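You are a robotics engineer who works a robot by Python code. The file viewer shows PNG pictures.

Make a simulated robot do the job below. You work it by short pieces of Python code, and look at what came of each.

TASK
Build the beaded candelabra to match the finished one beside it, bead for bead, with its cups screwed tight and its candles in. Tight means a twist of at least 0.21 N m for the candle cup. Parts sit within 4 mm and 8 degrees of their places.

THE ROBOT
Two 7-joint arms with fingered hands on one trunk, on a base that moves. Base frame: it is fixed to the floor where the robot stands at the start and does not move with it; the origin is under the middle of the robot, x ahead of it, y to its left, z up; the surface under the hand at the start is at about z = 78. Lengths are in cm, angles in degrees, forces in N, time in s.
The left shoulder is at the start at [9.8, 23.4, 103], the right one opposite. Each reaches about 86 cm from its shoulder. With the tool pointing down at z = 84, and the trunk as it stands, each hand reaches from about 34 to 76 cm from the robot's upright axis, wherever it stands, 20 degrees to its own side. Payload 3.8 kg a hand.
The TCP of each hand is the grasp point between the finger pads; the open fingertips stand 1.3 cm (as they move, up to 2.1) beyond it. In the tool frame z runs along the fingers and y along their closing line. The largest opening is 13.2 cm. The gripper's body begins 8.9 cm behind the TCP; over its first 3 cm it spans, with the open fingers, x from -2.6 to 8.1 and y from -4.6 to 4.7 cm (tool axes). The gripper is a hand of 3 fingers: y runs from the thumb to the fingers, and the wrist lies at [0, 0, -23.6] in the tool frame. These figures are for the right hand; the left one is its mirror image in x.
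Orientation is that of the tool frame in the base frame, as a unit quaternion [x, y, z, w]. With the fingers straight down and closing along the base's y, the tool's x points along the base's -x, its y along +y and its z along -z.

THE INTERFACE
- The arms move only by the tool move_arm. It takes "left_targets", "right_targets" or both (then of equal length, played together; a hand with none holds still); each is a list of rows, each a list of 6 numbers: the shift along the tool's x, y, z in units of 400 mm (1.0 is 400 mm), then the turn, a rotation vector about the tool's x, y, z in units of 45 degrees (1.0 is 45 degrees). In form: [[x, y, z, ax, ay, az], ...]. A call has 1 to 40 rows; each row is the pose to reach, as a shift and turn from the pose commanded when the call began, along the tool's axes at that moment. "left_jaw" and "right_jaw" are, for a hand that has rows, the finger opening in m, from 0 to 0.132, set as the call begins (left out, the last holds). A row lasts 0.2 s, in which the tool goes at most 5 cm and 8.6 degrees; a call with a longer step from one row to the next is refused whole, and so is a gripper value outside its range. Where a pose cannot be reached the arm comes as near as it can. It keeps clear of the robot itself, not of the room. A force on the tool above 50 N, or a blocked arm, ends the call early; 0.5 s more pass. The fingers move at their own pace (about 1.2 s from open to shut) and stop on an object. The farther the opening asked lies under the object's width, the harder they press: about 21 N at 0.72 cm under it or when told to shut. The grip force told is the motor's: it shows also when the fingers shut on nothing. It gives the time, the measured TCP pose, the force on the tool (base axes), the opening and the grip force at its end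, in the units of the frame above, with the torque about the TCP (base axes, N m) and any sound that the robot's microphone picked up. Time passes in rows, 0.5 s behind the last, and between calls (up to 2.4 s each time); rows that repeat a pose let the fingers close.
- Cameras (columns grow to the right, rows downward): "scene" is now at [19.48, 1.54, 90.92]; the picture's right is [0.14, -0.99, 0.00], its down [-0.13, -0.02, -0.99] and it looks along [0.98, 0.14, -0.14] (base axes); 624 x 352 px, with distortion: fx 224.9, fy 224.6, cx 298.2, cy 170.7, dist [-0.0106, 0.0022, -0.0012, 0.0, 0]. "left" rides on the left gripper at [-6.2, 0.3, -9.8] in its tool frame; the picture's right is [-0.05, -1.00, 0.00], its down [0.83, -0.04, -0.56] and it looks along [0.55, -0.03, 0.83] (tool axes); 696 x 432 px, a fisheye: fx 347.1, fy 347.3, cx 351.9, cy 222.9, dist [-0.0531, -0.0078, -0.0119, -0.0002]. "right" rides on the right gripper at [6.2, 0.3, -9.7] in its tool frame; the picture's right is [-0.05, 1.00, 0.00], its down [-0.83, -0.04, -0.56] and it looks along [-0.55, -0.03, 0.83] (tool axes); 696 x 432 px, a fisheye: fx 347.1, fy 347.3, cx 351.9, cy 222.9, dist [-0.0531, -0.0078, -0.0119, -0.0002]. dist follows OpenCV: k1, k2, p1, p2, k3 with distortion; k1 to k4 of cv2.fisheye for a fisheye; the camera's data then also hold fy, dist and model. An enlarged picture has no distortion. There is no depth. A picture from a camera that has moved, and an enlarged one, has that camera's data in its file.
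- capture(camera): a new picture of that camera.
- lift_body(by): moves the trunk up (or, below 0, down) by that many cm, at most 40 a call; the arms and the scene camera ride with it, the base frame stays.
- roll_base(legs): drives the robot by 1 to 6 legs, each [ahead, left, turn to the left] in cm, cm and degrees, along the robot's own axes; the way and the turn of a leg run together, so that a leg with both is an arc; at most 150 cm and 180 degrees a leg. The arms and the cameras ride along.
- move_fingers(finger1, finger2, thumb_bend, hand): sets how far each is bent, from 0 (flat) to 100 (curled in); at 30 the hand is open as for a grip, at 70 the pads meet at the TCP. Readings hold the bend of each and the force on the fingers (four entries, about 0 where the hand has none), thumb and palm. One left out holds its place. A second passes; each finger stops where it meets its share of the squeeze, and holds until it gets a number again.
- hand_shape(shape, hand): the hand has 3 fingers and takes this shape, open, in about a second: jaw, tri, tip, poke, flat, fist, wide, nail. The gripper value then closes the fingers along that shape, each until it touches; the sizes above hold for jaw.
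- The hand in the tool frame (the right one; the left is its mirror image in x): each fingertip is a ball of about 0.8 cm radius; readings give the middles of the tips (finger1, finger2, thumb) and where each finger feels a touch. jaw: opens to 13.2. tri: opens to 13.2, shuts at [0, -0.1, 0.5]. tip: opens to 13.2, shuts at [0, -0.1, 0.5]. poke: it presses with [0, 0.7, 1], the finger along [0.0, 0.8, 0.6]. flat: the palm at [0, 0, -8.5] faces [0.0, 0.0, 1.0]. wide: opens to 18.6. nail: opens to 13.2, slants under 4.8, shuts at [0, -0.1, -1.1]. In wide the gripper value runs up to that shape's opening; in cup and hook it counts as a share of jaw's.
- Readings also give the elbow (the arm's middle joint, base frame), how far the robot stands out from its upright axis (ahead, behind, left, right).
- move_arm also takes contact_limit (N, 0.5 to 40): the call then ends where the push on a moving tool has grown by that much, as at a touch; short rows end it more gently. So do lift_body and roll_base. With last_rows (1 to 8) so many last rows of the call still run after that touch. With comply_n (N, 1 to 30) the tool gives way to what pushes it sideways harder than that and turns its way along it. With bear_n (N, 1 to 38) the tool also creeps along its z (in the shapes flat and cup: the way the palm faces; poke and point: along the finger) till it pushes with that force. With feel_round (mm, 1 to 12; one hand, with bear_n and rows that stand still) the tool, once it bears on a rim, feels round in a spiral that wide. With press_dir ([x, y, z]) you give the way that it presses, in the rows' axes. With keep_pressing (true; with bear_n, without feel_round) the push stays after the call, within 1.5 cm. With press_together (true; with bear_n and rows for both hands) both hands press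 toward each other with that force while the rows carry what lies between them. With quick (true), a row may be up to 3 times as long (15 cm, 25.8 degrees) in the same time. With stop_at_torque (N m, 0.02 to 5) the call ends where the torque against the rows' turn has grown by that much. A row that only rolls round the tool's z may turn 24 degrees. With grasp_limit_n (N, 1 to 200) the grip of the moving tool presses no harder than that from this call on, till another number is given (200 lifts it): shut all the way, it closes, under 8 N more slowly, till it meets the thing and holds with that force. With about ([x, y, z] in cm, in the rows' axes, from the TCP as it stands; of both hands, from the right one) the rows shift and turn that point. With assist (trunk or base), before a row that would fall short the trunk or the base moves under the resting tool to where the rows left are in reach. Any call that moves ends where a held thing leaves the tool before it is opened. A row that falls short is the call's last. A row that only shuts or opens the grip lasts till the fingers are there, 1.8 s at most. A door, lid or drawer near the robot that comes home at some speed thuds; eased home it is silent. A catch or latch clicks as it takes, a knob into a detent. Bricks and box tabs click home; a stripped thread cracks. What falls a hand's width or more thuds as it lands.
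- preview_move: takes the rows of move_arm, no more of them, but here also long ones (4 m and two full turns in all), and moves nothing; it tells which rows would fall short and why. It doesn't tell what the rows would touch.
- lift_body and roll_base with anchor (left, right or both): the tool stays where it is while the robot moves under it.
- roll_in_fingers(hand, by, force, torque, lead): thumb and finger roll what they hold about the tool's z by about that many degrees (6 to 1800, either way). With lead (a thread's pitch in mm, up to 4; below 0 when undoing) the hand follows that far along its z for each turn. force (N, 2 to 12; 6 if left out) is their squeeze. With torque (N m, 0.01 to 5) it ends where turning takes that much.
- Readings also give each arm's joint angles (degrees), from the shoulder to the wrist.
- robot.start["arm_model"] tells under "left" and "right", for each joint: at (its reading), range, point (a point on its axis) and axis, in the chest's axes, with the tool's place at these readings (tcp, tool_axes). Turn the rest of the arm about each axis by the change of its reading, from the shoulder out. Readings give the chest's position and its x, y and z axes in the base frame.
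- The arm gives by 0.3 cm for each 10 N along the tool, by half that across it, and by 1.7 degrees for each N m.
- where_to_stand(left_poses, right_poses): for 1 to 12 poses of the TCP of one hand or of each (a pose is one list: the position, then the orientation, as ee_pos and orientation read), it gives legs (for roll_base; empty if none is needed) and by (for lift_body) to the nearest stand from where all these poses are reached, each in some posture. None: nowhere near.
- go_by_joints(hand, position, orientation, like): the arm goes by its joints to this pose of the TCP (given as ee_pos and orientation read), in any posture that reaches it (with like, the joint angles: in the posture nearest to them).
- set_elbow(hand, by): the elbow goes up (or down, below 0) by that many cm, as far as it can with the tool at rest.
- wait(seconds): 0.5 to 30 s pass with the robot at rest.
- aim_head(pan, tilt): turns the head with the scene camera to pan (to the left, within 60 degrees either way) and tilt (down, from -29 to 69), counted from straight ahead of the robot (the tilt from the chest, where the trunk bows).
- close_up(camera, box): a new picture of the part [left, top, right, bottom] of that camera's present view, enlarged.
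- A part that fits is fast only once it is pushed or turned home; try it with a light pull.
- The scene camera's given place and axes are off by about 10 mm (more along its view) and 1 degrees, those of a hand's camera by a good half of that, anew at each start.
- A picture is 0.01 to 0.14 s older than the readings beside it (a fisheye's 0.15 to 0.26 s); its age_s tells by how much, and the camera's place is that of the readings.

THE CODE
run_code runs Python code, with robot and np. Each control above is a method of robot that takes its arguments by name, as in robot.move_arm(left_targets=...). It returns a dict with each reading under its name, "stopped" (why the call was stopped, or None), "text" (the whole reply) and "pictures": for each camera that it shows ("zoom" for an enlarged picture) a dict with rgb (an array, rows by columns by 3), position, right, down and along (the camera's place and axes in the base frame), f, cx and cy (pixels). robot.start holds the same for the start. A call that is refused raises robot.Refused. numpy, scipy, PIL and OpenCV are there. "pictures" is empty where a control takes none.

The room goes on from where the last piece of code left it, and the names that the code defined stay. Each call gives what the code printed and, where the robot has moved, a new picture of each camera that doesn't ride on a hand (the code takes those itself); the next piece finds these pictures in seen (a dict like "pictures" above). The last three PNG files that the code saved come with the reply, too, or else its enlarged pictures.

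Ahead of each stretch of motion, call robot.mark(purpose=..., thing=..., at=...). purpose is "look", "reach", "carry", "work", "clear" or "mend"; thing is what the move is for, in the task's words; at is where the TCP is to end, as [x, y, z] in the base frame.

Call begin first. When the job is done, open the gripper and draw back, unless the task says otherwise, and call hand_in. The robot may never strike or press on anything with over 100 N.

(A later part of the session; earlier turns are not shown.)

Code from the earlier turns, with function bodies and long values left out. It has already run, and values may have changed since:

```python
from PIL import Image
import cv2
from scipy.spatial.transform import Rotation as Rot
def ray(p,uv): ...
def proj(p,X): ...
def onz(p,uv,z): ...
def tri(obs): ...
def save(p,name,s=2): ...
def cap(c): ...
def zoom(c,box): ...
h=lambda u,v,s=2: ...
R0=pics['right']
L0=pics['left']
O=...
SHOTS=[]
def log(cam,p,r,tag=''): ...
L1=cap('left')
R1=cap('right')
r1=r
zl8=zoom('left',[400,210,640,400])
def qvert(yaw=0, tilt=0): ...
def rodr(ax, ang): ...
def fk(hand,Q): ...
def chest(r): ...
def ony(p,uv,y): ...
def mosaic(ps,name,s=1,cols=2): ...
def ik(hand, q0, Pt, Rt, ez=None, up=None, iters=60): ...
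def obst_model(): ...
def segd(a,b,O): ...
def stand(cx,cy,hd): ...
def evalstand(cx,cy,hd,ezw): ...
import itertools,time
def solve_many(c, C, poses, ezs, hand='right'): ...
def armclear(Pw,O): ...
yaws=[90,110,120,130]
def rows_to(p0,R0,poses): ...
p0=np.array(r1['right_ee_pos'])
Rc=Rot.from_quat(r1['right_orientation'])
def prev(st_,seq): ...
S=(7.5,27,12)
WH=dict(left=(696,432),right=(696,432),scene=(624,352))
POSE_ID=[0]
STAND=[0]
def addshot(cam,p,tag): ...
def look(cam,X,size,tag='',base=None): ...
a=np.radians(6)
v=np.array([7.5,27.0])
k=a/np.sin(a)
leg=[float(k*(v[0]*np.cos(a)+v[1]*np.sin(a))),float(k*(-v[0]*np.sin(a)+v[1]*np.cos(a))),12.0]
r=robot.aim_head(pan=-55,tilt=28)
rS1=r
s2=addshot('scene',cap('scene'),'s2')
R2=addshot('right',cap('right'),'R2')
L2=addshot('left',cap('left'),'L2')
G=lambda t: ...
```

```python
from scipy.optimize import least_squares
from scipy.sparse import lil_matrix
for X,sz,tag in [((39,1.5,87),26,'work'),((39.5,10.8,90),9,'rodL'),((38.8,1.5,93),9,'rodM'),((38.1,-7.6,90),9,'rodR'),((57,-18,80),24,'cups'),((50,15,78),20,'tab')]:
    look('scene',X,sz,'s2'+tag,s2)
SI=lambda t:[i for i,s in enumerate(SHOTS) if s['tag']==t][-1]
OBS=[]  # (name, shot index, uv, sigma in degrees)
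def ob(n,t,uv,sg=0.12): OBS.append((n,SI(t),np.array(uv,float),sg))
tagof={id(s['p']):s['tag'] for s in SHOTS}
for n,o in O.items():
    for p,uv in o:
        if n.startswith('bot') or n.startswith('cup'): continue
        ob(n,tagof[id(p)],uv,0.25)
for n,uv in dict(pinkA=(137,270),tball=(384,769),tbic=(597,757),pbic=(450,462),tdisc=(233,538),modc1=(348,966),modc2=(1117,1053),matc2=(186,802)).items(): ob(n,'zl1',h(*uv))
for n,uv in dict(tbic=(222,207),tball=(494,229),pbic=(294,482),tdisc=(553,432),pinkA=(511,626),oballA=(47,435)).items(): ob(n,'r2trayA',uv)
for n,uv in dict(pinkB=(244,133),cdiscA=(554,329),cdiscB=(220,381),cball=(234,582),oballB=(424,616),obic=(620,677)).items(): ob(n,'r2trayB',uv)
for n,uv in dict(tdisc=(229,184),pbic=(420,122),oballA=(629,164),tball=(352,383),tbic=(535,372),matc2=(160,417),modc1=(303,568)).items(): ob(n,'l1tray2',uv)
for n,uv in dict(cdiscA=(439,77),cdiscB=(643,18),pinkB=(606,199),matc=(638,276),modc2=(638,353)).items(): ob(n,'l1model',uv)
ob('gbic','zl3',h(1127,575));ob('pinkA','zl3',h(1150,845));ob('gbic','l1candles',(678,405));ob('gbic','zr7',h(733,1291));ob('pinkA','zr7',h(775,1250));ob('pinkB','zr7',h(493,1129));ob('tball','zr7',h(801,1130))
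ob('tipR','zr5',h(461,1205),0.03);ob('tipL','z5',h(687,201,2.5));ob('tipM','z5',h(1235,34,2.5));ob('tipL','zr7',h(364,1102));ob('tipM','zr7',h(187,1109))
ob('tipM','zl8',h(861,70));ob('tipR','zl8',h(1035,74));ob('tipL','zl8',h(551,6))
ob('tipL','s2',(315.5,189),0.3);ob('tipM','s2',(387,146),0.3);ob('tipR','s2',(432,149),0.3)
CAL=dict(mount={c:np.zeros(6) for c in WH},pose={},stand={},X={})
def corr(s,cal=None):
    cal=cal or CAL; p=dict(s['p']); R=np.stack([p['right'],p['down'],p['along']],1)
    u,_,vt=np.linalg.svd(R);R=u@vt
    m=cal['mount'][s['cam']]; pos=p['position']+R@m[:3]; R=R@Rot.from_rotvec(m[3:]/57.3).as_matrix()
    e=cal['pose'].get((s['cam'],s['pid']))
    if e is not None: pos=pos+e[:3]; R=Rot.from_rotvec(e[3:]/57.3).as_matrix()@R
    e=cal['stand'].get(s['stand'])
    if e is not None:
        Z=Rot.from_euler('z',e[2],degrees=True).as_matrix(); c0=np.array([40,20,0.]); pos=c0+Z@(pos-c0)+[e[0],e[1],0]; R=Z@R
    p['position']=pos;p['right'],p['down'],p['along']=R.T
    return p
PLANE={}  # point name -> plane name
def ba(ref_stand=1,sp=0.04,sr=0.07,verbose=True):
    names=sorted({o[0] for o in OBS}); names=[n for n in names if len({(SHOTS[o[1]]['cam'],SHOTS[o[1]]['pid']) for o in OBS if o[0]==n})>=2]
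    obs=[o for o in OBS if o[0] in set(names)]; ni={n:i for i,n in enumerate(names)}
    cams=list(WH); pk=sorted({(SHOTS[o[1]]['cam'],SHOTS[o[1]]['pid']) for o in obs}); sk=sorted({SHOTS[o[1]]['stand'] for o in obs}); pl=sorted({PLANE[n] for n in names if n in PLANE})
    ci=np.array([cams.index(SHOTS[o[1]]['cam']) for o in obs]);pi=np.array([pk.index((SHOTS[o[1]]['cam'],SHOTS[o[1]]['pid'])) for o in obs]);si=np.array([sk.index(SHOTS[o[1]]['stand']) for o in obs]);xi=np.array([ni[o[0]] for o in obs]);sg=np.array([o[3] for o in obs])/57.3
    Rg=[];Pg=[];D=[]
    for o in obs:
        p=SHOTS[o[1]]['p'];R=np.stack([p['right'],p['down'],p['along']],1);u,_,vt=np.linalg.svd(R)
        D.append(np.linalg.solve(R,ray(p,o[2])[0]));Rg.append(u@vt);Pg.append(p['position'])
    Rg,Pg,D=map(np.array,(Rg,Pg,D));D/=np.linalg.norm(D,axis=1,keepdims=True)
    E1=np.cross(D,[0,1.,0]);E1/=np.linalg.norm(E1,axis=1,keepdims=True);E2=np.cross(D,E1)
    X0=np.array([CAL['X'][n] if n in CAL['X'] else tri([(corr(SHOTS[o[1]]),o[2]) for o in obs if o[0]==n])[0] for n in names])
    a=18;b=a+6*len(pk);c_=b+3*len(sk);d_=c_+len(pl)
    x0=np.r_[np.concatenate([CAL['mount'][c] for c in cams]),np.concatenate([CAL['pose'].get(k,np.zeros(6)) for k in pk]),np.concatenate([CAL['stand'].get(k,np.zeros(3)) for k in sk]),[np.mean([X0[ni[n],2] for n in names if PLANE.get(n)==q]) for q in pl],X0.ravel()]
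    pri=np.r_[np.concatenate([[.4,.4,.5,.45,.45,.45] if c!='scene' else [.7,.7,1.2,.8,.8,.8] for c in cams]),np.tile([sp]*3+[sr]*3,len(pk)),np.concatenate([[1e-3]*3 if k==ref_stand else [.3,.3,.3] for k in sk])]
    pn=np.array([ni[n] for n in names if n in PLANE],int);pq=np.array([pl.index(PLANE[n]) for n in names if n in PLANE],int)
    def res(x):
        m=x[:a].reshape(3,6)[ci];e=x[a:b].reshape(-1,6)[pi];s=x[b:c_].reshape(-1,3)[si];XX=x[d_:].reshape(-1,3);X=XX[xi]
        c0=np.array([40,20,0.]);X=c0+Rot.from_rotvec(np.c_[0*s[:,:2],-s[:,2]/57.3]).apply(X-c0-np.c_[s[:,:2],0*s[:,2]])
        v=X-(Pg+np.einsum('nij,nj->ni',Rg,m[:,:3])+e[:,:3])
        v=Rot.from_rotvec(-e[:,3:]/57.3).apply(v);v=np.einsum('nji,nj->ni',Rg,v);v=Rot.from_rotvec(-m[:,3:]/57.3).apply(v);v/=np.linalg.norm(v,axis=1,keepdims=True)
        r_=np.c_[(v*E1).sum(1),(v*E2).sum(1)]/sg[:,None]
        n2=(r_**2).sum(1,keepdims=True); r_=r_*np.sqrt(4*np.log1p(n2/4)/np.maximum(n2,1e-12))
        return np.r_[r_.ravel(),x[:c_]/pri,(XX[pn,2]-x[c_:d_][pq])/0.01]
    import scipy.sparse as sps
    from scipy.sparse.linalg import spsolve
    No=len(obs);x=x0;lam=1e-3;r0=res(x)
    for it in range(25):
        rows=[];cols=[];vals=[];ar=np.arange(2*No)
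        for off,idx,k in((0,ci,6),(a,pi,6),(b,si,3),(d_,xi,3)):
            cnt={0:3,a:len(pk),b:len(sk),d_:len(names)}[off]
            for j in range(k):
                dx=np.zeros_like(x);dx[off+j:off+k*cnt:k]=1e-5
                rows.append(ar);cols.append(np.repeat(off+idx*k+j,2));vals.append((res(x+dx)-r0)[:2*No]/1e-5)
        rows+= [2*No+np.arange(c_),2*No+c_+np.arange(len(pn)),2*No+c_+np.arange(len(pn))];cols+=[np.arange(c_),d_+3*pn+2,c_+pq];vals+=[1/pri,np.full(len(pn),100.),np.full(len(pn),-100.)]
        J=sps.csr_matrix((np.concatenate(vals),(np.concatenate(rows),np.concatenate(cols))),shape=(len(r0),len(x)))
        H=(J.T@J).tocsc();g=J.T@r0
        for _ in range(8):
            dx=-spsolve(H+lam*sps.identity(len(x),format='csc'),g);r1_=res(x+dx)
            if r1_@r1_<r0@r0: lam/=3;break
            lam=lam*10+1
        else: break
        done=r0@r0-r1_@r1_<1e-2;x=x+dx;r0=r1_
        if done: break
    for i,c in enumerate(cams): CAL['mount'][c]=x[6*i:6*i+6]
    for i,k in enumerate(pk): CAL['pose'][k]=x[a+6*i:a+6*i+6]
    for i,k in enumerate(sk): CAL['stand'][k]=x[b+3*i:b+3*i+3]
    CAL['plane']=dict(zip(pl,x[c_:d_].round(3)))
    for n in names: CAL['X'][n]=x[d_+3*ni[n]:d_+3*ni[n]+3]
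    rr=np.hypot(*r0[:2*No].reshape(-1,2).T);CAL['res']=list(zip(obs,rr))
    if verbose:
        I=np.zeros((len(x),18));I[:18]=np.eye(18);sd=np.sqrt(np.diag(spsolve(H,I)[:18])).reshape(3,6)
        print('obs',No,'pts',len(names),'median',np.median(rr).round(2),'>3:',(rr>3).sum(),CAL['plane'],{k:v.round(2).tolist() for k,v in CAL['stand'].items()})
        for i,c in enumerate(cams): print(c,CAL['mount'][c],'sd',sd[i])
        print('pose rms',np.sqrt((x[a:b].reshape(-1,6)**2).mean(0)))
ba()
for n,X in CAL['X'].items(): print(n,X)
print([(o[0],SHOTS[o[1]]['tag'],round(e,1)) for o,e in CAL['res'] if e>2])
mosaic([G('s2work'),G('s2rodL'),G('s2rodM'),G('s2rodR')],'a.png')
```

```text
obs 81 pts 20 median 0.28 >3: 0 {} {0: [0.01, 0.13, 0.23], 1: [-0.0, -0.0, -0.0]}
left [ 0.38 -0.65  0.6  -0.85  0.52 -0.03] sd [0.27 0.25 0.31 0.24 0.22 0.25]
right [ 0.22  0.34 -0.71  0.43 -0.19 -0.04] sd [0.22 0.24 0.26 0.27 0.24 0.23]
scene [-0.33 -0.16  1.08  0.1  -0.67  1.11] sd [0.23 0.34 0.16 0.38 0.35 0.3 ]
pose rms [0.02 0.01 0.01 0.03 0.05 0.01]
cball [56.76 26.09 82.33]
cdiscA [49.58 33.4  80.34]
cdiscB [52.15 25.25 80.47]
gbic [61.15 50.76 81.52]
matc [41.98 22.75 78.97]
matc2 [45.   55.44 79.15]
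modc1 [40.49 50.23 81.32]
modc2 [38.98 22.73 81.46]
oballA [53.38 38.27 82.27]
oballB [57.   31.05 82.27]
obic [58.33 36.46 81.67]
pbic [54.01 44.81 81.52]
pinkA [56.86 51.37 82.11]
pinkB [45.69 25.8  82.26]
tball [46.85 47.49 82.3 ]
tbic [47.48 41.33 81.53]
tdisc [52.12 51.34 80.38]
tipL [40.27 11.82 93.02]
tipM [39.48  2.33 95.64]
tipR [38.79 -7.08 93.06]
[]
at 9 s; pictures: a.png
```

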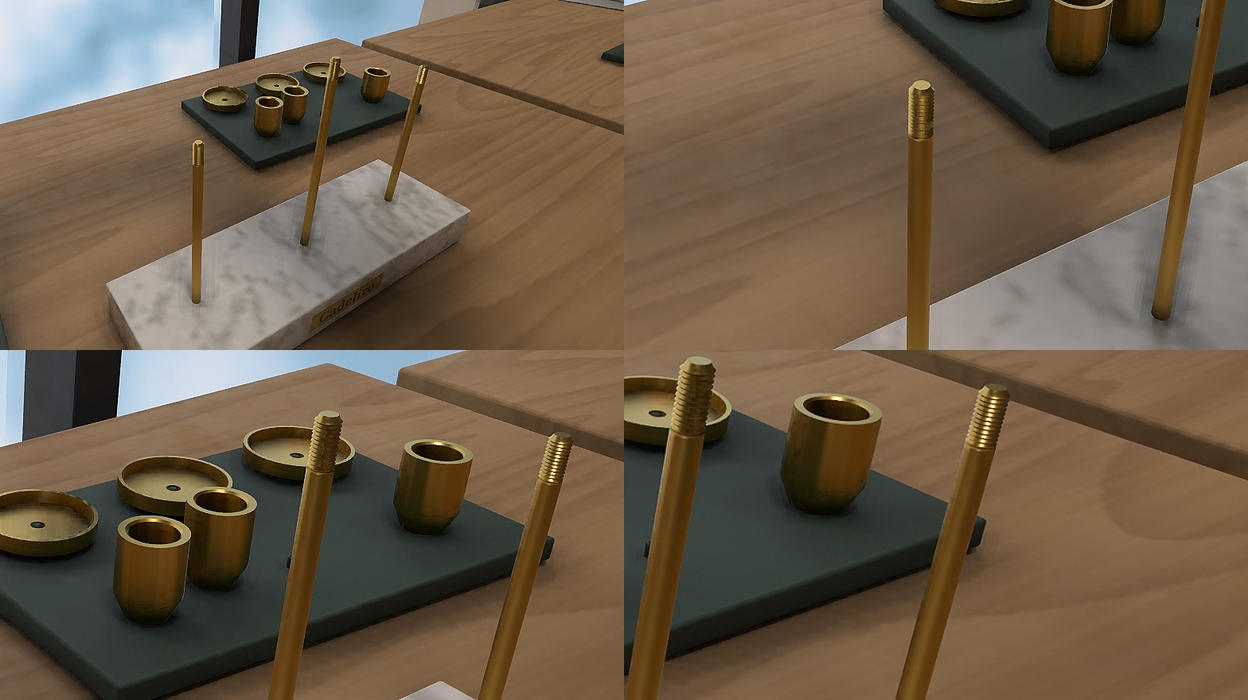

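```python
ob('tipL','s2rodL',(921-624,85),0.04);ob('tipM','s2rodM',(327,413.5-350),0.04);ob('tipR','s2rodM',(561,435-350),0.04);ob('tipR','s2rodR',(996-624,386.5-350),0.04);ob('tipM','s2rodR',(699-624,360.5-350),0.04)
OBS[:]=[o for o in OBS if SHOTS[o[1]]['tag']!='s2']
def ortho(p,X,half,res,gray=True):
    n=int(round(half/res));g=np.arange(-n,n+1)*res
    gx,gy=np.meshgrid(g,g);W=np.c_[X[0]+gx.ravel(),X[1]+gy.ravel(),np.full(gx.size,X[2])]
    R=np.stack([p['right'],p['down'],p['along']],1);c=(W-p['position'])@R
    if p.get('dist') is None:
        uv=np.c_[p['cx']+p['f']*c[:,0]/c[:,2],p['cy']+p['f']*c[:,1]/c[:,2]]
    else: uv=proj(p,W)
    uv=uv.reshape(2*n+1,2*n+1,2).astype(np.float32)
    im=p['rgb'].astype(np.float32)
    if gray: im=np.log(im.mean(2)+8)
    return cv2.remap(im,uv[...,0],uv[...,1],cv2.INTER_LINEAR,borderMode=cv2.BORDER_REPLICATE)
def visres(p,X,half):
    Q=np.array(X)+np.array([[0,0,0],[half,half,0],[half,-half,0],[-half,half,0],[-half,-half,0],[.1,0,0],[0,.1,0]])
    if ((Q-p['position'])@p['along']).min()<1: return None
    uv=proj(p,Q);H,W=p['rgb'].shape[:2]
    if uv.min()<1 or uv[:,0].max()>W-2 or uv[:,1].max()>H-2: return None
    return 0.1/np.linalg.svd(uv[5:]-uv[0])[1][1]
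def bp(a): return cv2.GaussianBlur(a,(0,0),1.2)-cv2.GaussianBlur(a,(0,0),7)
def match_points(pts,half=1.5,search=0.45,res=0.05,thr=0.8,maxres=0.16,newonly=None):
    cs=[corr(s) for s in SHOTS];add=0
    for name,(X,plane) in pts.items():
        if name in CAL['X']: X=CAL['X'][name]
        best={}
        for i,(s,p) in enumerate(zip(SHOTS,cs)):
            if s.get('skip'): continue
            rs=visres(p,X,half+0.2)
            if rs is None or rs>maxres: continue
            k=(s['cam'],s['pid'])
            if k not in best or max(rs,.03)<best[k][0]: best[k]=(max(rs,.03),i)
        if len(best)<2: continue
        c=sorted(best.values());pa={i:bp(ortho(cs[i],X,half+search,res)) for _,i in c};m=int(round(search/res));bestset=[]
        for _,ir in c[:4]:
            T=pa[ir][m:-m,m:-m];got=[]
            for rs,i in c:
                if i==ir: got.append((i,np.zeros(2)));continue
                M=cv2.matchTemplate(pa[i],T,cv2.TM_CCOEFF_NORMED);y,x=np.unravel_index(M.argmax(),M.shape)
                if M[y,x]<thr or min(x,y)<1 or max(x,y)>2*m-1: continue
                g=np.array([M[y,x+1]-M[y,x-1],M[y+1,x]-M[y-1,x]])/2;hxy=(M[y+1,x+1]+M[y-1,x-1]-M[y+1,x-1]-M[y-1,x+1])/4
                Hs=-np.array([[M[y,x+1]+M[y,x-1]-2*M[y,x],hxy],[hxy,M[y+1,x]+M[y-1,x]-2*M[y,x]]]);ev=np.linalg.eigvalsh(Hs)
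                if ev[0]<0.012 or ev[0]<0.15*ev[1]: continue
                got.append((i,(np.array([x-m,y-m])+np.linalg.solve(Hs,g))*res))
            if len(got)>len(bestset): bestset=got
        if len(bestset)<2: continue
        OBS[:]=[o for o in OBS if o[0]!=name];PLANE[name]=plane;CAL['X'][name]=np.array(X,float)
        for i,d in bestset:
            P=np.array(X)+[d[0],d[1],0];dist=np.linalg.norm(P-cs[i]['position'])
            OBS.append((name,i,proj(cs[i],P)[0],max(0.04,57.3*0.025/dist)));add+=1
    return add
ba(verbose=False)
PTS={}
for x in np.arange(22,76,3.5):
    for y in np.arange(-38,84,3.5):
        if 33<x<47 and -14<y<18: continue
        if 29<x<43 and 21<y<53: continue
        if 41<x<67 and 20<y<58: continue
        if 47<x<67 and -33<y<-4: continue
        if 45<x<67 and 61<y<74: continue
        PTS[f't{x:.0f}_{y:.0f}']=((x,y,78.0),'table')
u=np.array([0.078,0.997,0]);v=np.array([0.997,-0.078,0])
for a_ in np.arange(-12,12.1,2):
    for b_ in(-2,0,2):
        if b_==0 and min(abs(a_-9.5),abs(a_),abs(a_+9.5))<2: continue
        PTS[f'w{a_:.0f}_{b_}']=(tuple(np.array([39.5,2.35,81.35])+a_*u+b_*v),'work')
t0=time.time();print(match_points(PTS),time.time()-t0);ba()
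print(match_points(PTS));ba()
import collections
print(collections.Counter((SHOTS[o[1]]['cam'],SHOTS[o[1]]['pid'],o[0][0]) for o in OBS if o[0] in PTS))
for n,X in CAL['X'].items():
    if n not in PTS: print(n,X)
```

```text
190 34.11012625694275
obs 273 pts 73 median 0.38 >3: 2 {'table': np.float64(77.786), 'work': np.float64(81.107)} {0: [-0.13, 0.03, 0.1], 1: [0.0, -0.0, -0.0]}
left [ 0.41 -0.7   0.45 -0.4   0.53 -0.27] sd [0.19 0.22 0.23 0.11 0.12 0.17]
right [ 0.07  0.45 -0.71  0.3  -0.19  0.13] sd [0.13 0.16 0.23 0.1  0.12 0.16]
scene [-0.18 -0.19  1.29  0.14 -0.58  1.29] sd [0.11 0.26 0.09 0.1  0.19 0.1 ]
pose rms [0.04 0.03 0.04 0.06 0.09 0.02]
216
obs 304 pts 78 median 0.4 >3: 4 {'table': np.float64(77.798), 'work': np.float64(81.119)} {0: [-0.14, 0.02, 0.09], 1: [0.0, -0.0, -0.0]}
left [ 0.47 -0.67  0.41 -0.34  0.49 -0.25] sd [0.19 0.21 0.23 0.1  0.12 0.16]
right [ 0.04  0.43 -0.75  0.22 -0.2   0.16] sd [0.13 0.16 0.22 0.08 0.12 0.16]
scene [-0.16 -0.17  1.29  0.22 -0.54  1.31] sd [0.11 0.26 0.09 0.09 0.18 0.08]
pose rms [0.05 0.02 0.04 0.06 0.09 0.02]
Counter({('right', 2, 'w'): 26, ('right', 0, 'w'): 26, ('scene', 4, 'w'): 22, ('scene', 0, 'w'): 22, ('right', 4, 'w'): 17, ('right', 2, 't'): 15, ('left', 0, 't'): 14, ('left', 2, 't'): 14, ('right', 4, 't'): 13, ('left', 2, 'w'): 13, ('left', 0, 'w'): 11, ('scene', 4, 't'): 10, ('scene', 1, 'w'): 9, ('right', 0, 't'): 7, ('left', 4, 't'): 2})
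cball [57.07 25.93 82.34]
cdiscA [49.89 33.3  80.39]
cdiscB [52.47 25.1  80.45]
gbic [61.58 50.78 81.43]
matc [42.29 22.65 78.96]
matc2 [45.28 55.51 78.95]
modc1 [40.72 50.23 81.1 ]
modc2 [39.25 22.54 81.29]
oballA [53.7  38.16 82.33]
oballB [57.31 30.91 82.3 ]
obic [58.66 36.34 81.72]
pbic [54.34 44.73 81.55]
pinkA [57.24 51.39 82.  ]
pinkB [45.94 25.66 82.2 ]
tball [47.15 47.44 82.21]
tbic [47.79 41.23 81.54]
tdisc [52.45 51.27 80.45]
tipL [40.25 11.55 93.02]
tipM [39.53  2.09 95.63]
tipR [38.83 -7.39 93.01]
at 9 s; pictures: none, as the robot has not moved
```

```python
def armpts(hand,r):
    c,C=chest(r);p,R,P,A=fk(hand,r[hand+'_joint angles']);return c+P[0]@C.T
p=corr(SHOTS[SI('s1')]);P=armpts('left',robot.start)
im=cv2.resize(p['rgb'],None,fx=2,fy=2,interpolation=cv2.INTER_CUBIC)[:300,:700].copy()
for t in np.linspace(0,1,7):
    X=P[3]+t*(P[5]-P[3]);v=X-p['position'];n=np.cross(v,P[5]-P[3]);n/=np.linalg.norm(n)
    if n[2]>0:n=-n
    for rad,col in((3,(0,255,0)),(4,(255,255,0)),(5,(255,0,0)),(6,(0,128,255))):
        uv=proj(p,X+n*rad)[0]*2+.5;cv2.circle(im,tuple(uv.astype(int)),2,col,-1)
p=corr(SHOTS[SI('sL')]);P=armpts('left',rS1)
im2=cv2.resize(p['rgb'],None,fx=2,fy=2,interpolation=cv2.INTER_CUBIC)[:300,:700].copy()
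for t in np.linspace(0,1,7):
    X=P[3]+t*(P[5]-P[3]);v=X-p['position'];n=np.cross(v,P[5]-P[3]);n/=np.linalg.norm(n)
    if n[2]>0:n=-n
    for rad,col in((3,(0,255,0)),(4,(255,255,0)),(5,(255,0,0)),(6,(0,128,255))):
        uv=proj(p,X+n*rad)[0]*2+.5;cv2.circle(im2,tuple(uv.astype(int)),2,col,-1)
mosaic([im,im2],'a.png')
for n,l in dict(mA=[('zr7',h(1270,1040)),('L1',h(940,549)),('z2',h(700,42))],mB=[('L1',h(669,588)),('z2',h(531,82))],mC=[('L1',h(400,503)),('z2',h(417,237))]).items():
    print(n,tri([(corr(SHOTS[SI(t)]),uv) for t,uv in l]))
zc=zoom('right',[0,130,140,300]);save(zc,'b.png',1)
```

```text
mA (array([ 35.29,  27.07, 108.81]), [array([-0.9,  0.1]), array([-0.8,  2.6]), array([2.6, 2.7])])
mB (array([ 35.84,  36.64, 111.4 ]), [array([0. , 2.1]), array([1.2, 2. ])])
mC (array([ 36.39,  46.2 , 108.8 ]), [array([-0.2,  1.5]), array([1.1, 1.1])])
at 9 s; pictures: a.png, b.png
```

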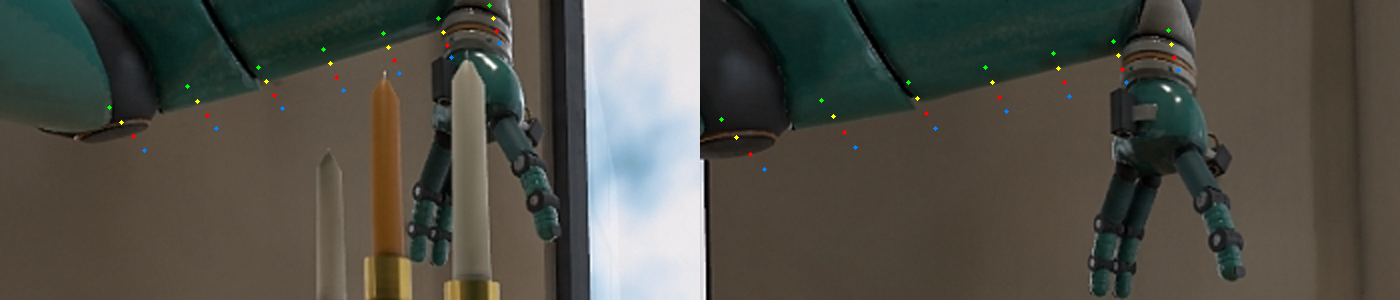

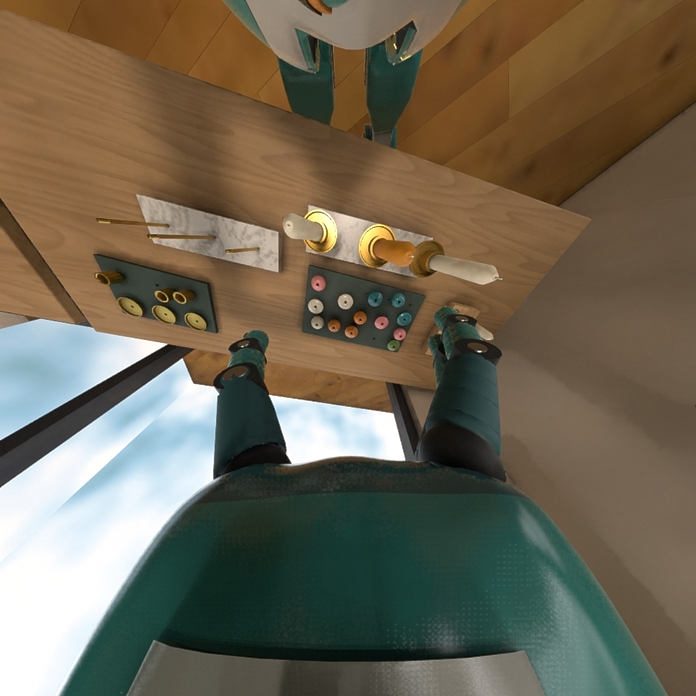

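```python
MODEL=[(35.3,27.1,109.6),(35.85,36.65,112.2),(36.4,46.2,109.6)];OM=obst_model()
def armclear(Pw,O):
    m=Pw[:,3]+0.55*(Pw[:,5]-Pw[:,3])
    return np.minimum(np.minimum(segd(Pw[:,1],Pw[:,3],O)-6.0,segd(Pw[:,3],m,O)-5.3),segd(m,Pw[:,5],O)-4.3)
pk=[(57.24,51.39,81.1,21,25),(52.45,51.27,80.55,55,11),(61.58,50.78,80.8,55,23),(47.15,47.44,81.1,95,25),(47.8,41.2,80.7,90,15),(54.3,44.7,80.7,70,15),(58.7,36.3,80.7,70,10)]
c,C=chest(rS1)
for dx in(0,2,3.5):
    Q,err,mar,cl,E=solve_many(c+[dx,0,0],C,pk,[104.,109.,114.,119.,124.])
    print('dx',dx)
    for i in range(len(pk)): print('  ',pk[i][:2],'j4',Q[i,2,3].round(),'err',err[i].max().round(1),'ez',E[i,:,2].round(),'cl',cl[i].round(1))
    for t in (11,25):
        s=''
        for n in 'LMR':
            x,y,zt=CAL['X']['tip'+n]
            ps=[(x,y,z,yw,t) for yw in yaws for z in (zt+3,84)]
            Q,err,mar,cl,E=solve_many(c+[dx,0,0],C,ps,[110.,116.,122.])
            sc=np.where(err<0.1,mar,-1).max(1).reshape(-1,2).min(1)
            s+=f'   {n} '+str(sc.round().astype(int))
        print('   tilt',t,s)
```

```text
dx 0
   (57.24, 51.39) j4 55.0 err 0.0 ez [104. 109. 114. 119. 122.] cl [-1.5  0.3  1.1  1.  -1.1]
   (52.45, 51.27) j4 52.0 err 0.0 ez [104. 109. 114. 119. 122.] cl [-1.7  0.6  1.6  2.1  0.3]
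   (61.58, 50.78) j4 42.0 err 0.0 ez [104. 109. 114. 118. 118.] cl [0.  2.9 3.3 2.9 2.9]
   (47.15, 47.44) j4 83.0 err 0.0 ez [104. 109. 114. 119. 124.] cl [4.  4.8 5.1 4.9 4.6]
   (47.8, 41.2) j4 89.0 err 0.0 ez [104. 109. 114. 119. 124.] cl [4.8 5.6 5.8 5.6 5.2]
   (54.3, 44.7) j4 70.0 err 0.0 ez [104. 109. 114. 119. 124.] cl [5.1 6.2 6.6 6.5 6.2]
   (58.7, 36.3) j4 70.0 err 0.0 ez [104. 109. 114. 119. 124.] cl [ 9.8 10.9 11.2 10.9  9.9]
   tilt 11    L [ 7 10 11 13]   M [ 9 12 13 10]   R [17  9  0 -1]
   tilt 25    L [ 8 14 17 10]   M [14 12  3 -1]   R [13 -1 -1 -1]
dx 2
   (57.24, 51.39) j4 61.0 err 0.0 ez [104. 109. 114. 119. 123.] cl [ 0.5  2.2  2.8  2.6 -0.1]
   (52.45, 51.27) j4 58.0 err 0.0 ez [104. 109. 114. 119. 123.] cl [0.6 2.6 3.5 3.8 1.4]
   (61.58, 50.78) j4 51.0 err 0.0 ez [104. 109. 114. 119. 120.] cl [3.4 5.5 5.8 5.6 5.2]
   (47.15, 47.44) j4 87.0 err 0.0 ez [104. 109. 114. 119. 124.] cl [4.9 5.7 6.  5.8 5.5]
   (47.8, 41.2) j4 93.0 err 0.0 ez [104. 109. 114. 119. 124.] cl [5.7 6.4 6.4 6.4 6.1]
   (54.3, 44.7) j4 75.0 err 0.0 ez [104. 109. 114. 119. 124.] cl [6.3 7.4 7.8 7.7 7.5]
   (58.7, 36.3) j4 76.0 err 0.0 ez [104. 109. 114. 119. 124.] cl [11.  11.9 12.3 12.1 11.4]
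   tilt 11    L [3 6 7 8]   M [ 6  8  9 10]   R [14 10  0 -1]
   tilt 25    L [ 4 10 13 13]   M [11 13  5 -1]   R [13 -1 -1 -1]
dx 3.5
   (57.24, 51.39) j4 64.0 err 0.0 ez [104. 109. 114. 119. 124.] cl [1.9 3.5 4.  3.5 0.5]
   (52.45, 51.27) j4 62.0 err 0.0 ez [104. 109. 114. 119. 124.] cl [2.2 4.  4.8 4.8 2.2]
   (61.58, 50.78) j4 56.0 err 0.0 ez [104. 109. 114. 119. 122.] cl [5.3 6.9 7.2 7.1 6.4]
   (47.15, 47.44) j4 90.0 err 0.0 ez [104. 109. 114. 119. 124.] cl [5.6 6.2 6.2 6.2 6.2]
   (47.8, 41.2) j4 96.0 err 0.0 ez [104. 109. 114. 119. 124.] cl [6.4 6.4 6.4 6.4 6.4]
   (54.3, 44.7) j4 79.0 err 0.0 ez [104. 109. 114. 119. 124.] cl [7.2 8.2 8.6 8.6 8.3]
   (58.7, 36.3) j4 80.0 err 0.0 ez [104. 109. 114. 119. 124.] cl [11.8 12.7 13.  12.8 12.2]
   tilt 11    L [0 3 4 5]   M [3 6 7 7]   R [11 11  1 -1]
   tilt 25    L [ 1  7 10 13]   M [ 8 13  5 -1]   R [13 -1 -1 -1]
at 9 s; pictures: none, as the robot has not moved
```

```python
from scipy.spatial.transform import Slerp
_Z=Rot.from_euler('z',3.03,degrees=True).as_matrix()
RCT={'right':_Z@np.array([[0,1,0],[-0.8319,0,-0.555],[-0.555,0,0.8319]]).T}
TCT={'right':np.array([6.19,0.33,-9.68]),'left':np.array([-6.19,0.33,-9.68])}
_M=np.diag([-1.,1,1]);RCT['left']=_M@RCT['right']@np.diag([-1.,1,1])
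def tcp_from(hand,p):
    Rc=np.stack([p['right'],p['down'],p['along']],1);R=Rot.from_matrix(Rc@RCT[hand].T)
    return p['position']-R.apply(TCT[hand]),R
for hd,p,rr in(('right',R0,robot.start),('left',L0,robot.start),('right',R2,rS1),('left',L2,rS1)):
    a,b=tcp_from(hd,p);print(hd,a,rr[hd+'_ee_pos'],np.degrees((b.inv()*Rot.from_quat(rr[hd+'_orientation'])).as_rotvec()))
def now(hand='right'): return tcp_from(hand,cap(hand))
def path(p0,R0,wps,v=3.6,w=7.5,blend=3.0,ease=True):
    P=[np.array(p0,float)]+[np.array(x[0],float) for x in wps];Rs=[R0]+[x[1] for x in wps]
    vs=[x[2] if len(x)>2 else v for x in wps]
    T=[0]
    for i in range(len(wps)):
        T.append(T[-1]+max(np.linalg.norm(P[i+1]-P[i])/vs[i],np.degrees((Rs[i].inv()*Rs[i+1]).magnitude())/w,1e-3))
    T=np.array(T);P=np.array(P);q=np.array([r_.as_quat() for r_ in Rs])
    sl=Slerp(T,Rot.from_quat(q))
    k=(blend/2 if ease else 0)/1.5   # half width of the smoothing window, in rows
    n=int(np.ceil(T[-1]+2*k-1e-6));n=max(n,1)
    ts=np.linspace(-k,T[-1]+k,n+1)[1:];out=[]
    for t in ts:
        tt=np.clip(t+np.linspace(-k,k,21),0,T[-1])
        out.append((np.array([np.interp(tt,T,P[:,j]).mean() for j in range(3)]),sl(tt).mean()))
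    return out
LAST={}
def handspheres(wd,sgn=1):
    y=wd/2+0.8;S=[(0,0,-11.3,2.9),(0,1.9,-11.3,2.9),(0,-1.9,-11.3,2.9),(6.5,.3,-10.6,2.0),(4.2,0,-11,1.5),(-4,0,-12.6,1.5),(-4,0,-14.3,1.5)]+[(0,0,z,3.4) for z in(-15,-17,-19,-21)]+[(0,0,-23.6,4.3)]
    for x,s in((1.2,1),(-1.2,1),(0,-1)):
        S+=[(x,s*y,.5,.8),(x,s*y,-.7,.8),(x,s*(y+.15),-2.2,1.05),(x,s*(y+.5),-3.5,.9),(x,s*(y+.9),-4.8,1.2),(x,s*(y*.5+2.2),-6.7,1.1),(x,s*3.3,-8.5,1.1)]
    S=np.array(S,float);S[:,0]*=sgn;return S
def sim(hand,poses,O,wd=5.,r=None,OH=None):
    r=r or LAST['r'];c,C=chest(r);q=np.array([r[hand+'_joint angles']],float);out=[];S=handspheres(wd,1 if hand=='right' else -1)
    OH=O if OH is None else OH
    for p,R in poses:
        q,err,P=ik(hand,q,((p-c)@C)[None],(C.T@R.as_matrix())[None],iters=6);P=c+P@C.T
        W=p+R.apply(S[:,:3]);hc=(np.linalg.norm(W[:,None]-OH[None,:,:3],axis=2)-S[:,3:]-OH[None,:,3]).min()
        out.append((err[0],armclear(P,O)[0],hc,q[0].copy(),P[0,3]))
    return out
def simrep(hand,poses,O,wd=5.,OH=None):
    o=sim(hand,poses,O,wd,OH=OH);print(f'sim rows {len(o)} err {max(x[0] for x in o):.2f} arm {min(x[1] for x in o):.1f} hand {min(x[2] for x in o):.1f} q',o[-1][3].round(),'elbow',o[-1][4].round(1));return o
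def brief(r,hand='right'):
    LAST['r']=r;P=armpts(hand,r)
    ex={k:v for k,v in r.items() if k not in robot.start and k not in('pictures','text')}
    print(f"t {r['t']} stop {r['stopped']} pos {r[hand+'_ee_pos']} F {r[hand+'_force']} T {r[hand+'_torque']} w {r[hand+'_width']} g {r[hand+'_gripper_force']} q {r[hand+'_joint angles']} elbow {r[hand+'_elbow']} armclear {armclear(P[None],OM)[0]:.1f} chestz {r['chest position'][2]}",ex if ex else '')
def go(wps,hand='right',jaw=None,v=3.6,w=7.5,blend=3.0,ease=True,hold=0,quiet=False,**kw):
    p0,R0_=now(hand);poses=path(p0,R0_,wps,v,w,blend,ease);poses+=[poses[-1]]*hold
    a={hand+'_targets':rows_to(p0,R0_,poses)}
    if jaw is not None: a[hand+'_jaw']=jaw/100
    r=robot.move_arm(**a,**kw);POSE_ID[0]+=1;LAST['r']=r
    if not quiet: brief(r,hand)
    return r
def check(wps,hand='right',wd=5.,O=None,OH=None,**kw):
    p0,R0_=now(hand);poses=path(p0,R0_,wps,**kw);o=simrep(hand,poses,OM if O is None else O,wd,OH)
    print('preview:',robot.preview_move(**{hand+'_targets':rows_to(p0,R0_,poses[-40:])})['text'].split(hand+' fingertips')[0].strip());return o
robot.mark(purpose='reach',thing='pink ball bead (middle rod, 1st)',at=[57.2,51.4,81.1])
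r=robot.roll_base(legs=[[2.8,-0.5,0.0]]);brief(r);print(r['robot x, y, heading'])
STAND[0]=2;POSE_ID[0]+=1
Rp=qvert(21,25)
o=check([((57.2,51.4,96),Rp)]);o=check([((57.2,51.4,96),Rp),((57.2,51.4,81.1),Rp)])
```

```text
right [37.07 -2.26 99.59] [37.08, -2.23, 99.6] [-0.03 -0.04 -0.  ]
left [ 44.58  36.63 102.18] [44.6, 36.74, 102.16] [-0.1  -0.04 -0.  ]
right [ 41.81  32.87 114.66] [41.87, 32.9, 114.62] [-0.01  0.11  0.16]
left [ 41.19  72.56 117.3 ] [41.21, 72.49, 117.15] [-0.19  0.05 -0.3 ]
t 10.2 stop None pos [44.68, 32.88, 114.66] F [-0.1, -0.4, 0.1] T [-0.01, -0.01, 0.0] w 13.19 g 0.0 q [102.9, 36.7, -48.9, 100.6, 104.4, -113.6, 0.6] elbow [47.64, 6.03, 125.61] armclear 18.8 chestz 117.78 
[7.86, 27.3, 11.8]
sim rows 11 err 0.00 arm 6.5 hand 4.9 q [ 97.  12. -71.  72.  62. -82. -19.] elbow [ 45.3  18.  117.1]
preview: every row is in reach
sim rows 15 err 0.00 arm 2.8 hand 4.9 q [ 85.   6. -80.  62.  52. -69. -18.] elbow [ 43.1  19.  109.2]
preview: every row is in reach
at 10 s; pictures: scene
```

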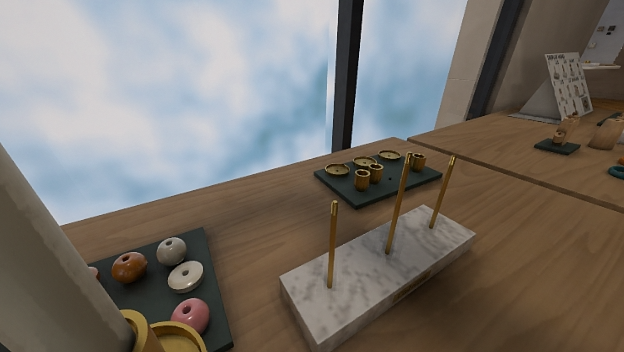

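```python
s3=addshot('scene',cap('scene'),'s3')
for X,sz,tag in [((39,1.5,86),24,'work'),((40.2,11.5,92),6,'rodL'),((39.5,2.1,94),6,'rodM'),((38.8,-7.4,92),7,'rodR'),((50,15,78),20,'tab')]: look('scene',X,sz,'s3'+tag,s3)
R3=addshot('right',cap('right'),'R3')
for X,sz,tag in [((39,1.5,84),26,'work'),((52,45,80),16,'trayA'),((55,8,78),24,'tab2')]: look('right',X,sz,'r3'+tag,R3)
r=go([((57.2,51.4,93),Rp)],jaw=4.8)
R4=addshot('right',cap('right'),'R4');z=look('right',(57,51,81),13,'r4a',R4);z2_=look('right',(52,45,81),16,'r4b',R4)
print(r['right_fingertips'],r['right_bend'])
def overlay(tag,pts,col=(255,0,0)):
    p=corr(SHOTS[SI(tag)]);im=p['rgb'].copy()
    for X in pts:
        if (np.array(X)-p['position'])@p['along']>0:
            u=proj(p,X)[0];cv2.drawMarker(im,(int(round(u[0])),int(round(u[1]))),col,cv2.MARKER_CROSS,9,1)
    return im
BEADS=['cball','cdiscA','cdiscB','gbic','oballA','oballB','obic','pbic','pinkA','pinkB','tball','tbic','tdisc']
mosaic([overlay('R4',[CAL['X'][n] for n in BEADS]),overlay('r4a',[CAL['X'][n] for n in BEADS])],'a.png')
```

```text
t 12.8 stop None pos [57.53, 51.37, 92.9] F [-0.3, -0.9, -0.3] T [0.02, 0.03, 0.0] w 4.72 g 0.0 q [98.3, 12.6, -79.3, 71.3, 65.9, -75.2, -16.3] elbow [45.34, 17.85, 117.53] armclear 6.2 chestz 117.83 {"right joints allow a turn about the tool's z of": [230.0, -160.0]}
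[[1.3, 3.12, 0.47], [-1.11, 3.15, 0.53], [0.05, -3.3, 0.45]] [56.0, 56.0, 56.0]
at 13 s; pictures: scene, a.png
```

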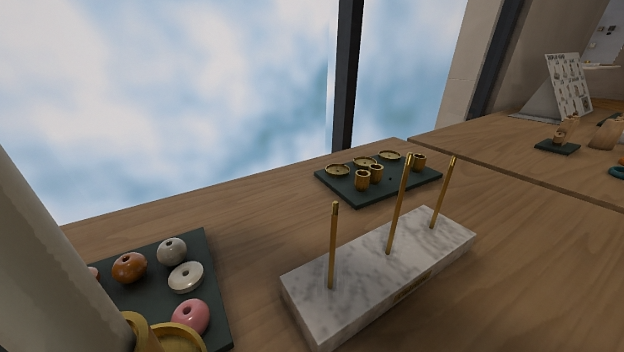

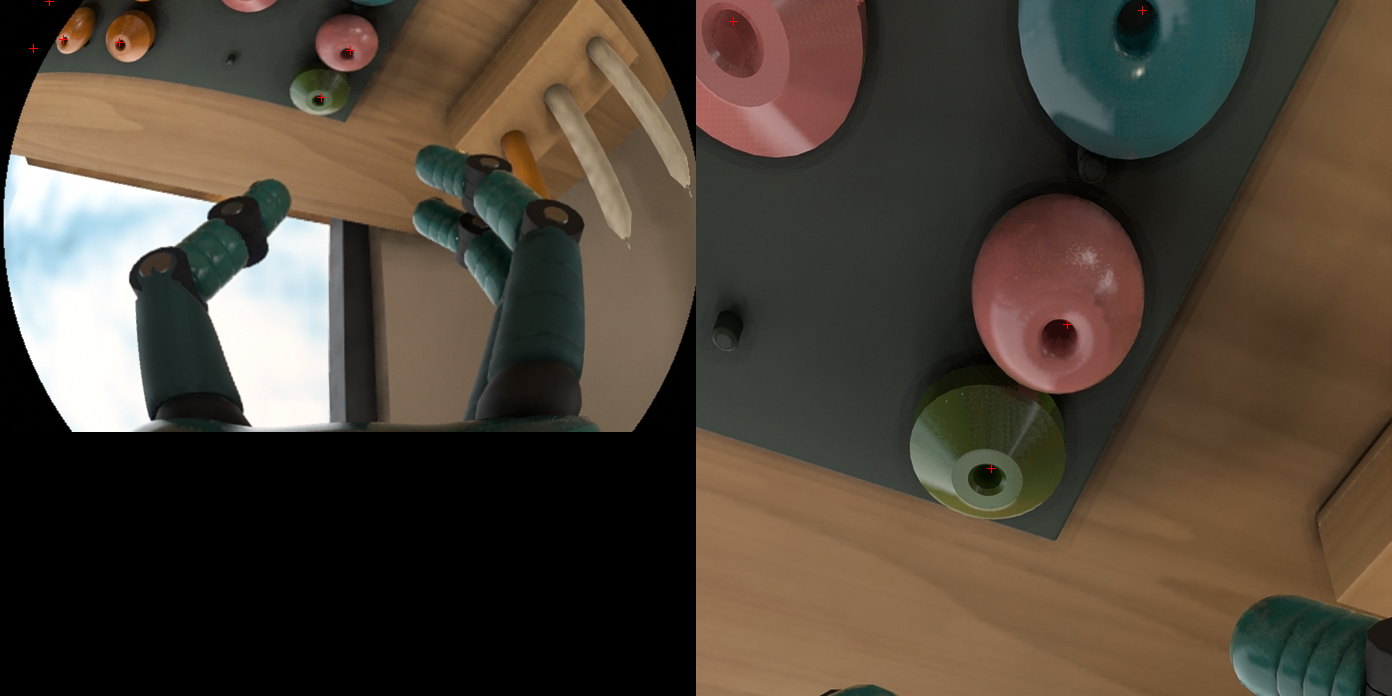

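```python
for n,uv in dict(pinkA=(363,338),gbic=(291,477),tdisc=(439,25),pbic=(37,42)).items(): ob(n,'r4a',uv,0.15)
def camtool(hand,p):
    # picture data in the tool frame, with the mount correction
    m=CAL['mount'][hand];q=dict(p);q['position']=TCT[hand]+RCT[hand]@m[:3];R=RCT[hand]@Rot.from_rotvec(m[3:]/57.3).as_matrix();q['right'],q['down'],q['along']=R.T;return q
def crop(tag,X,half=40,s=4,mark=True):
    p=corr(SHOTS[SI(tag)]);u=proj(p,X)[0];x0,y0=int(u[0])-half,int(u[1])-half
    im=np.array(Image.fromarray(p['rgb']).crop((x0,y0,x0+2*half,y0+2*half)).resize((2*half*s,2*half*s),Image.BICUBIC))
    if mark: cv2.drawMarker(im,(int(round((u[0]-x0+.5)*s-.5)),int(round((u[1]-y0+.5)*s-.5))),(255,0,0),cv2.MARKER_CROSS,11,1)
    return im,(x0,y0)
t0=time.time();print(match_points({k:v for k,v in PTS.items() if k[0]=='w' or k in CAL['X']}));ba(ref_stand=2)
for n in BEADS+['tipL','tipM','tipR','matc']: print(n,CAL['X'][n],end='; ')
q=camtool('right',R4)
def onx(p,uv,x):
    d=ray(p,uv); t=(x-p['position'][0])/d[:,0]; return p['position']+d*t[:,None]
print('\nthumb hubs',onx(q,[(235,208),(158,265)],1.0),'finger hubs',onx(q,[(489,163),(556,216)],2.2))
zt=zoom('right',[220,120,500,260]);q=camtool('right',zt);im=zt['rgb'].copy()
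for X in r['right_fingertips']:
    X=np.array(X);v=X-q['position'];a=np.cross(v,[0,0,1]);a/=np.linalg.norm(a);b=np.cross(v,a);b/=np.linalg.norm(b)
    for t in np.linspace(0,6.28,30): cv2.circle(im,tuple(np.round(proj(q,X+0.8*(a*np.cos(t)+b*np.sin(t)))[0]).astype(int)),1,(255,0,0),-1)
cs=[crop('s3rod'+k,CAL['X']['tip'+k],25,4) for k in 'LMR'];print([c[1] for c in cs])
mosaic([im[150:550],np.concatenate([c[0] for c in cs],1)],'a.png')
```

```text
268
obs 363 pts 78 median 0.42 >3: 4 {'table': np.float64(78.14), 'work': np.float64(81.483)} {0: [-0.28, -0.1, 0.03], 1: [-0.08, -0.01, -0.04], 2: [0.0, 0.0, 0.0]}
left [ 0.58 -0.55 -0.12 -0.28  0.46 -0.13] sd [0.14 0.15 0.15 0.09 0.1  0.12]
right [-0.18  0.75 -1.13  0.14 -0.3   0.27] sd [0.11 0.12 0.14 0.08 0.08 0.11]
scene [ 0.04 -0.59  1.21  0.27 -0.42  1.37] sd [0.09 0.18 0.07 0.07 0.13 0.07]
pose rms [0.05 0.02 0.05 0.05 0.09 0.02]
cball [57.18 25.61 82.71]; cdiscA [50.   33.02 80.76]; cdiscB [52.56 24.79 80.82]; gbic [61.75 50.47 81.94]; oballA [53.84 37.9  82.72]; oballB [57.44 30.6  82.68]; obic [58.81 36.05 82.11]; pbic [54.49 44.46 82.03]; pinkA [57.38 51.03 82.63]; pinkB [46.   25.37 82.57]; tball [47.29 47.24 82.56]; tbic [47.92 41.   81.9 ]; tdisc [52.6  51.   80.91]; tipL [40.23 11.21 93.42]; tipM [39.47  1.72 96.04]; tipR [38.74 -7.8  93.42]; matc [42.34 22.36 79.31]; 
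thumb hubs [[ 1.   -3.9  -1.99]
 [ 1.   -5.5  -4.79]] finger hubs [[ 2.2   3.95 -2.15]
 [ 2.2   4.69 -5.12]]
[(328, 123), (380, 48), (393, 82)]
at 13 s; pictures: a.png
```

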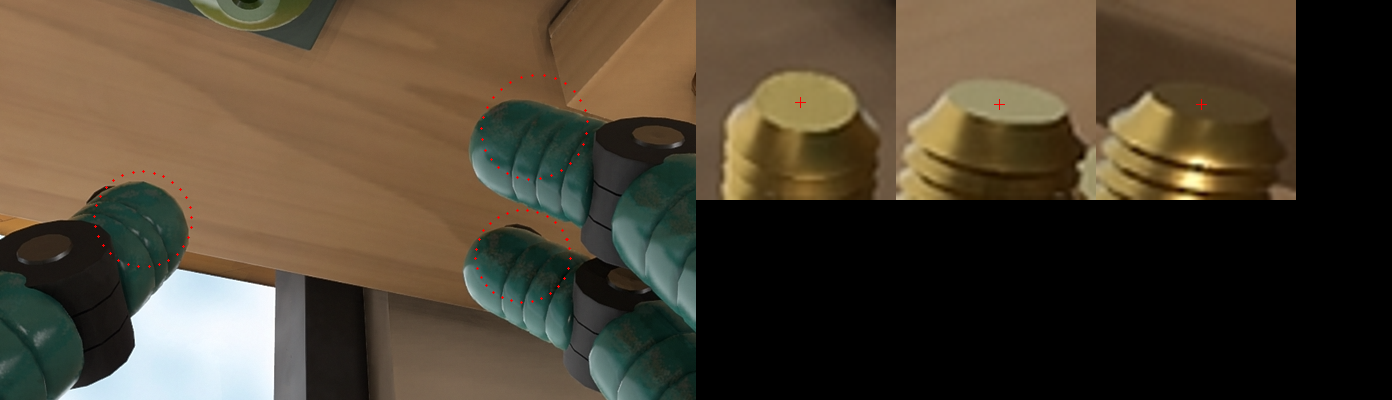

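```python
def fkpose(r,hand='right'):
    c,C=chest(r);p,R,P,A=fk(hand,r[hand+'_joint angles']);return c+C@p[0],Rot.from_matrix(C@R[0])
def cmp(r,Rt,hand='right'):
    a,Ra=now(hand);b,Rb=fkpose(r,hand);e=np.array(r[hand+'_ee_pos']);Re=Rot.from_quat(r[hand+'_orientation'])
    for n,p_,R_ in(('cam',a,Ra),('fk',b,Rb),('ee',e,Re)): print(n,p_,np.degrees((R_*Rt.inv()).as_rotvec()))
cmp(r,Rp)
for i in range(2): p=cap('right');print(p['position'],p['along'].round(4).tolist(),p['age_s'])
pv=robot.preview_move(right_targets=[[0,0,0,0,0,0]]);ft=np.array(pv['right fingertips at the last pose, as now bent (base frame)']);print(ft, ft-Rp.apply(r['right_fingertips']))
for k,v in CAL['pose'].items(): print(k,v)
print([(o[0],SHOTS[o[1]]['tag'],round(float(e),1)) for o,e in CAL['res'] if e>1.7])
```

```text
cam [57.4  51.26 92.86] [ 0.07  0.26 -0.05]
fk [57.66 51.38 92.89] [ 0.13  0.28 -0.08]
ee [57.53 51.37 92.9 ] [ 0.16  0.24 -0.06]
[48.25 48.09 99.05] [0.8055, 0.2785, -0.523] 0.2
[48.25 48.09 99.05] [0.8055, 0.2785, -0.523] 0.2
[[55.6 54.  91.9]
 [57.6 54.8 92.9]
 [58.9 48.3 92.5]] [[57.63 51.44 92.88]
 [57.58 51.42 92.91]
 [57.58 51.33 92.93]]
('left', 0) [ 0.07  0.02 -0.09  0.03 -0.12 -0.01]
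('left', 2) [-0.08 -0.03  0.1  -0.08  0.15 -0.01]
('right', 0) [ 0.06  0.04  0.04  0.06 -0.1   0.04]
('right', 2) [-0.09 -0.05 -0.   -0.1   0.17 -0.03]
('right', 4) [-0.02  0.    0.01  0.   -0.01 -0.03]
('scene', 0) [ 0.04  0.02 -0.01  0.01  0.01  0.01]
('scene', 1) [-0.01 -0.01 -0.01 -0.01  0.03  0.01]
('scene', 4) [ 0.01 -0.01  0.01 -0.02 -0.03  0.01]
('left', 4) [ 0.01  0.   -0.02  0.05 -0.02  0.03]
('right', 5) [ 0.08 -0.01 -0.07  0.07 -0.09 -0.01]
('right', 6) [-0.05  0.01  0.02 -0.04  0.03  0.01]
('scene', 5) [-0.03  0.    0.02 -0.02  0.   -0.02]
[('tipM', 'zr7', 1.9), ('tipM', 'zl8', 1.9), ('tipL', 'zl8', 1.9), ('t26_46', 'l1model', 3.8), ('t68_-17', 'zr2', 3.9), ('t43_18', 'r3tab2', 2.1), ('t43_18', 'zl1', 2.8), ('t50_-3', 's3rodL', 1.9), ('t50_-3', 's2rodL', 2.0), ('t57_-3', 'zr4', 3.6), ('t57_60', 'l1candles', 2.2), ('t60_-3', 'r3tab2', 2.0), ('t60_-3', 'zr4', 3.0), ('t68_14', 'r3tab2', 2.2), ('w-8_2', 'z0c', 2.0)]
at 13 s; pictures: scene
```

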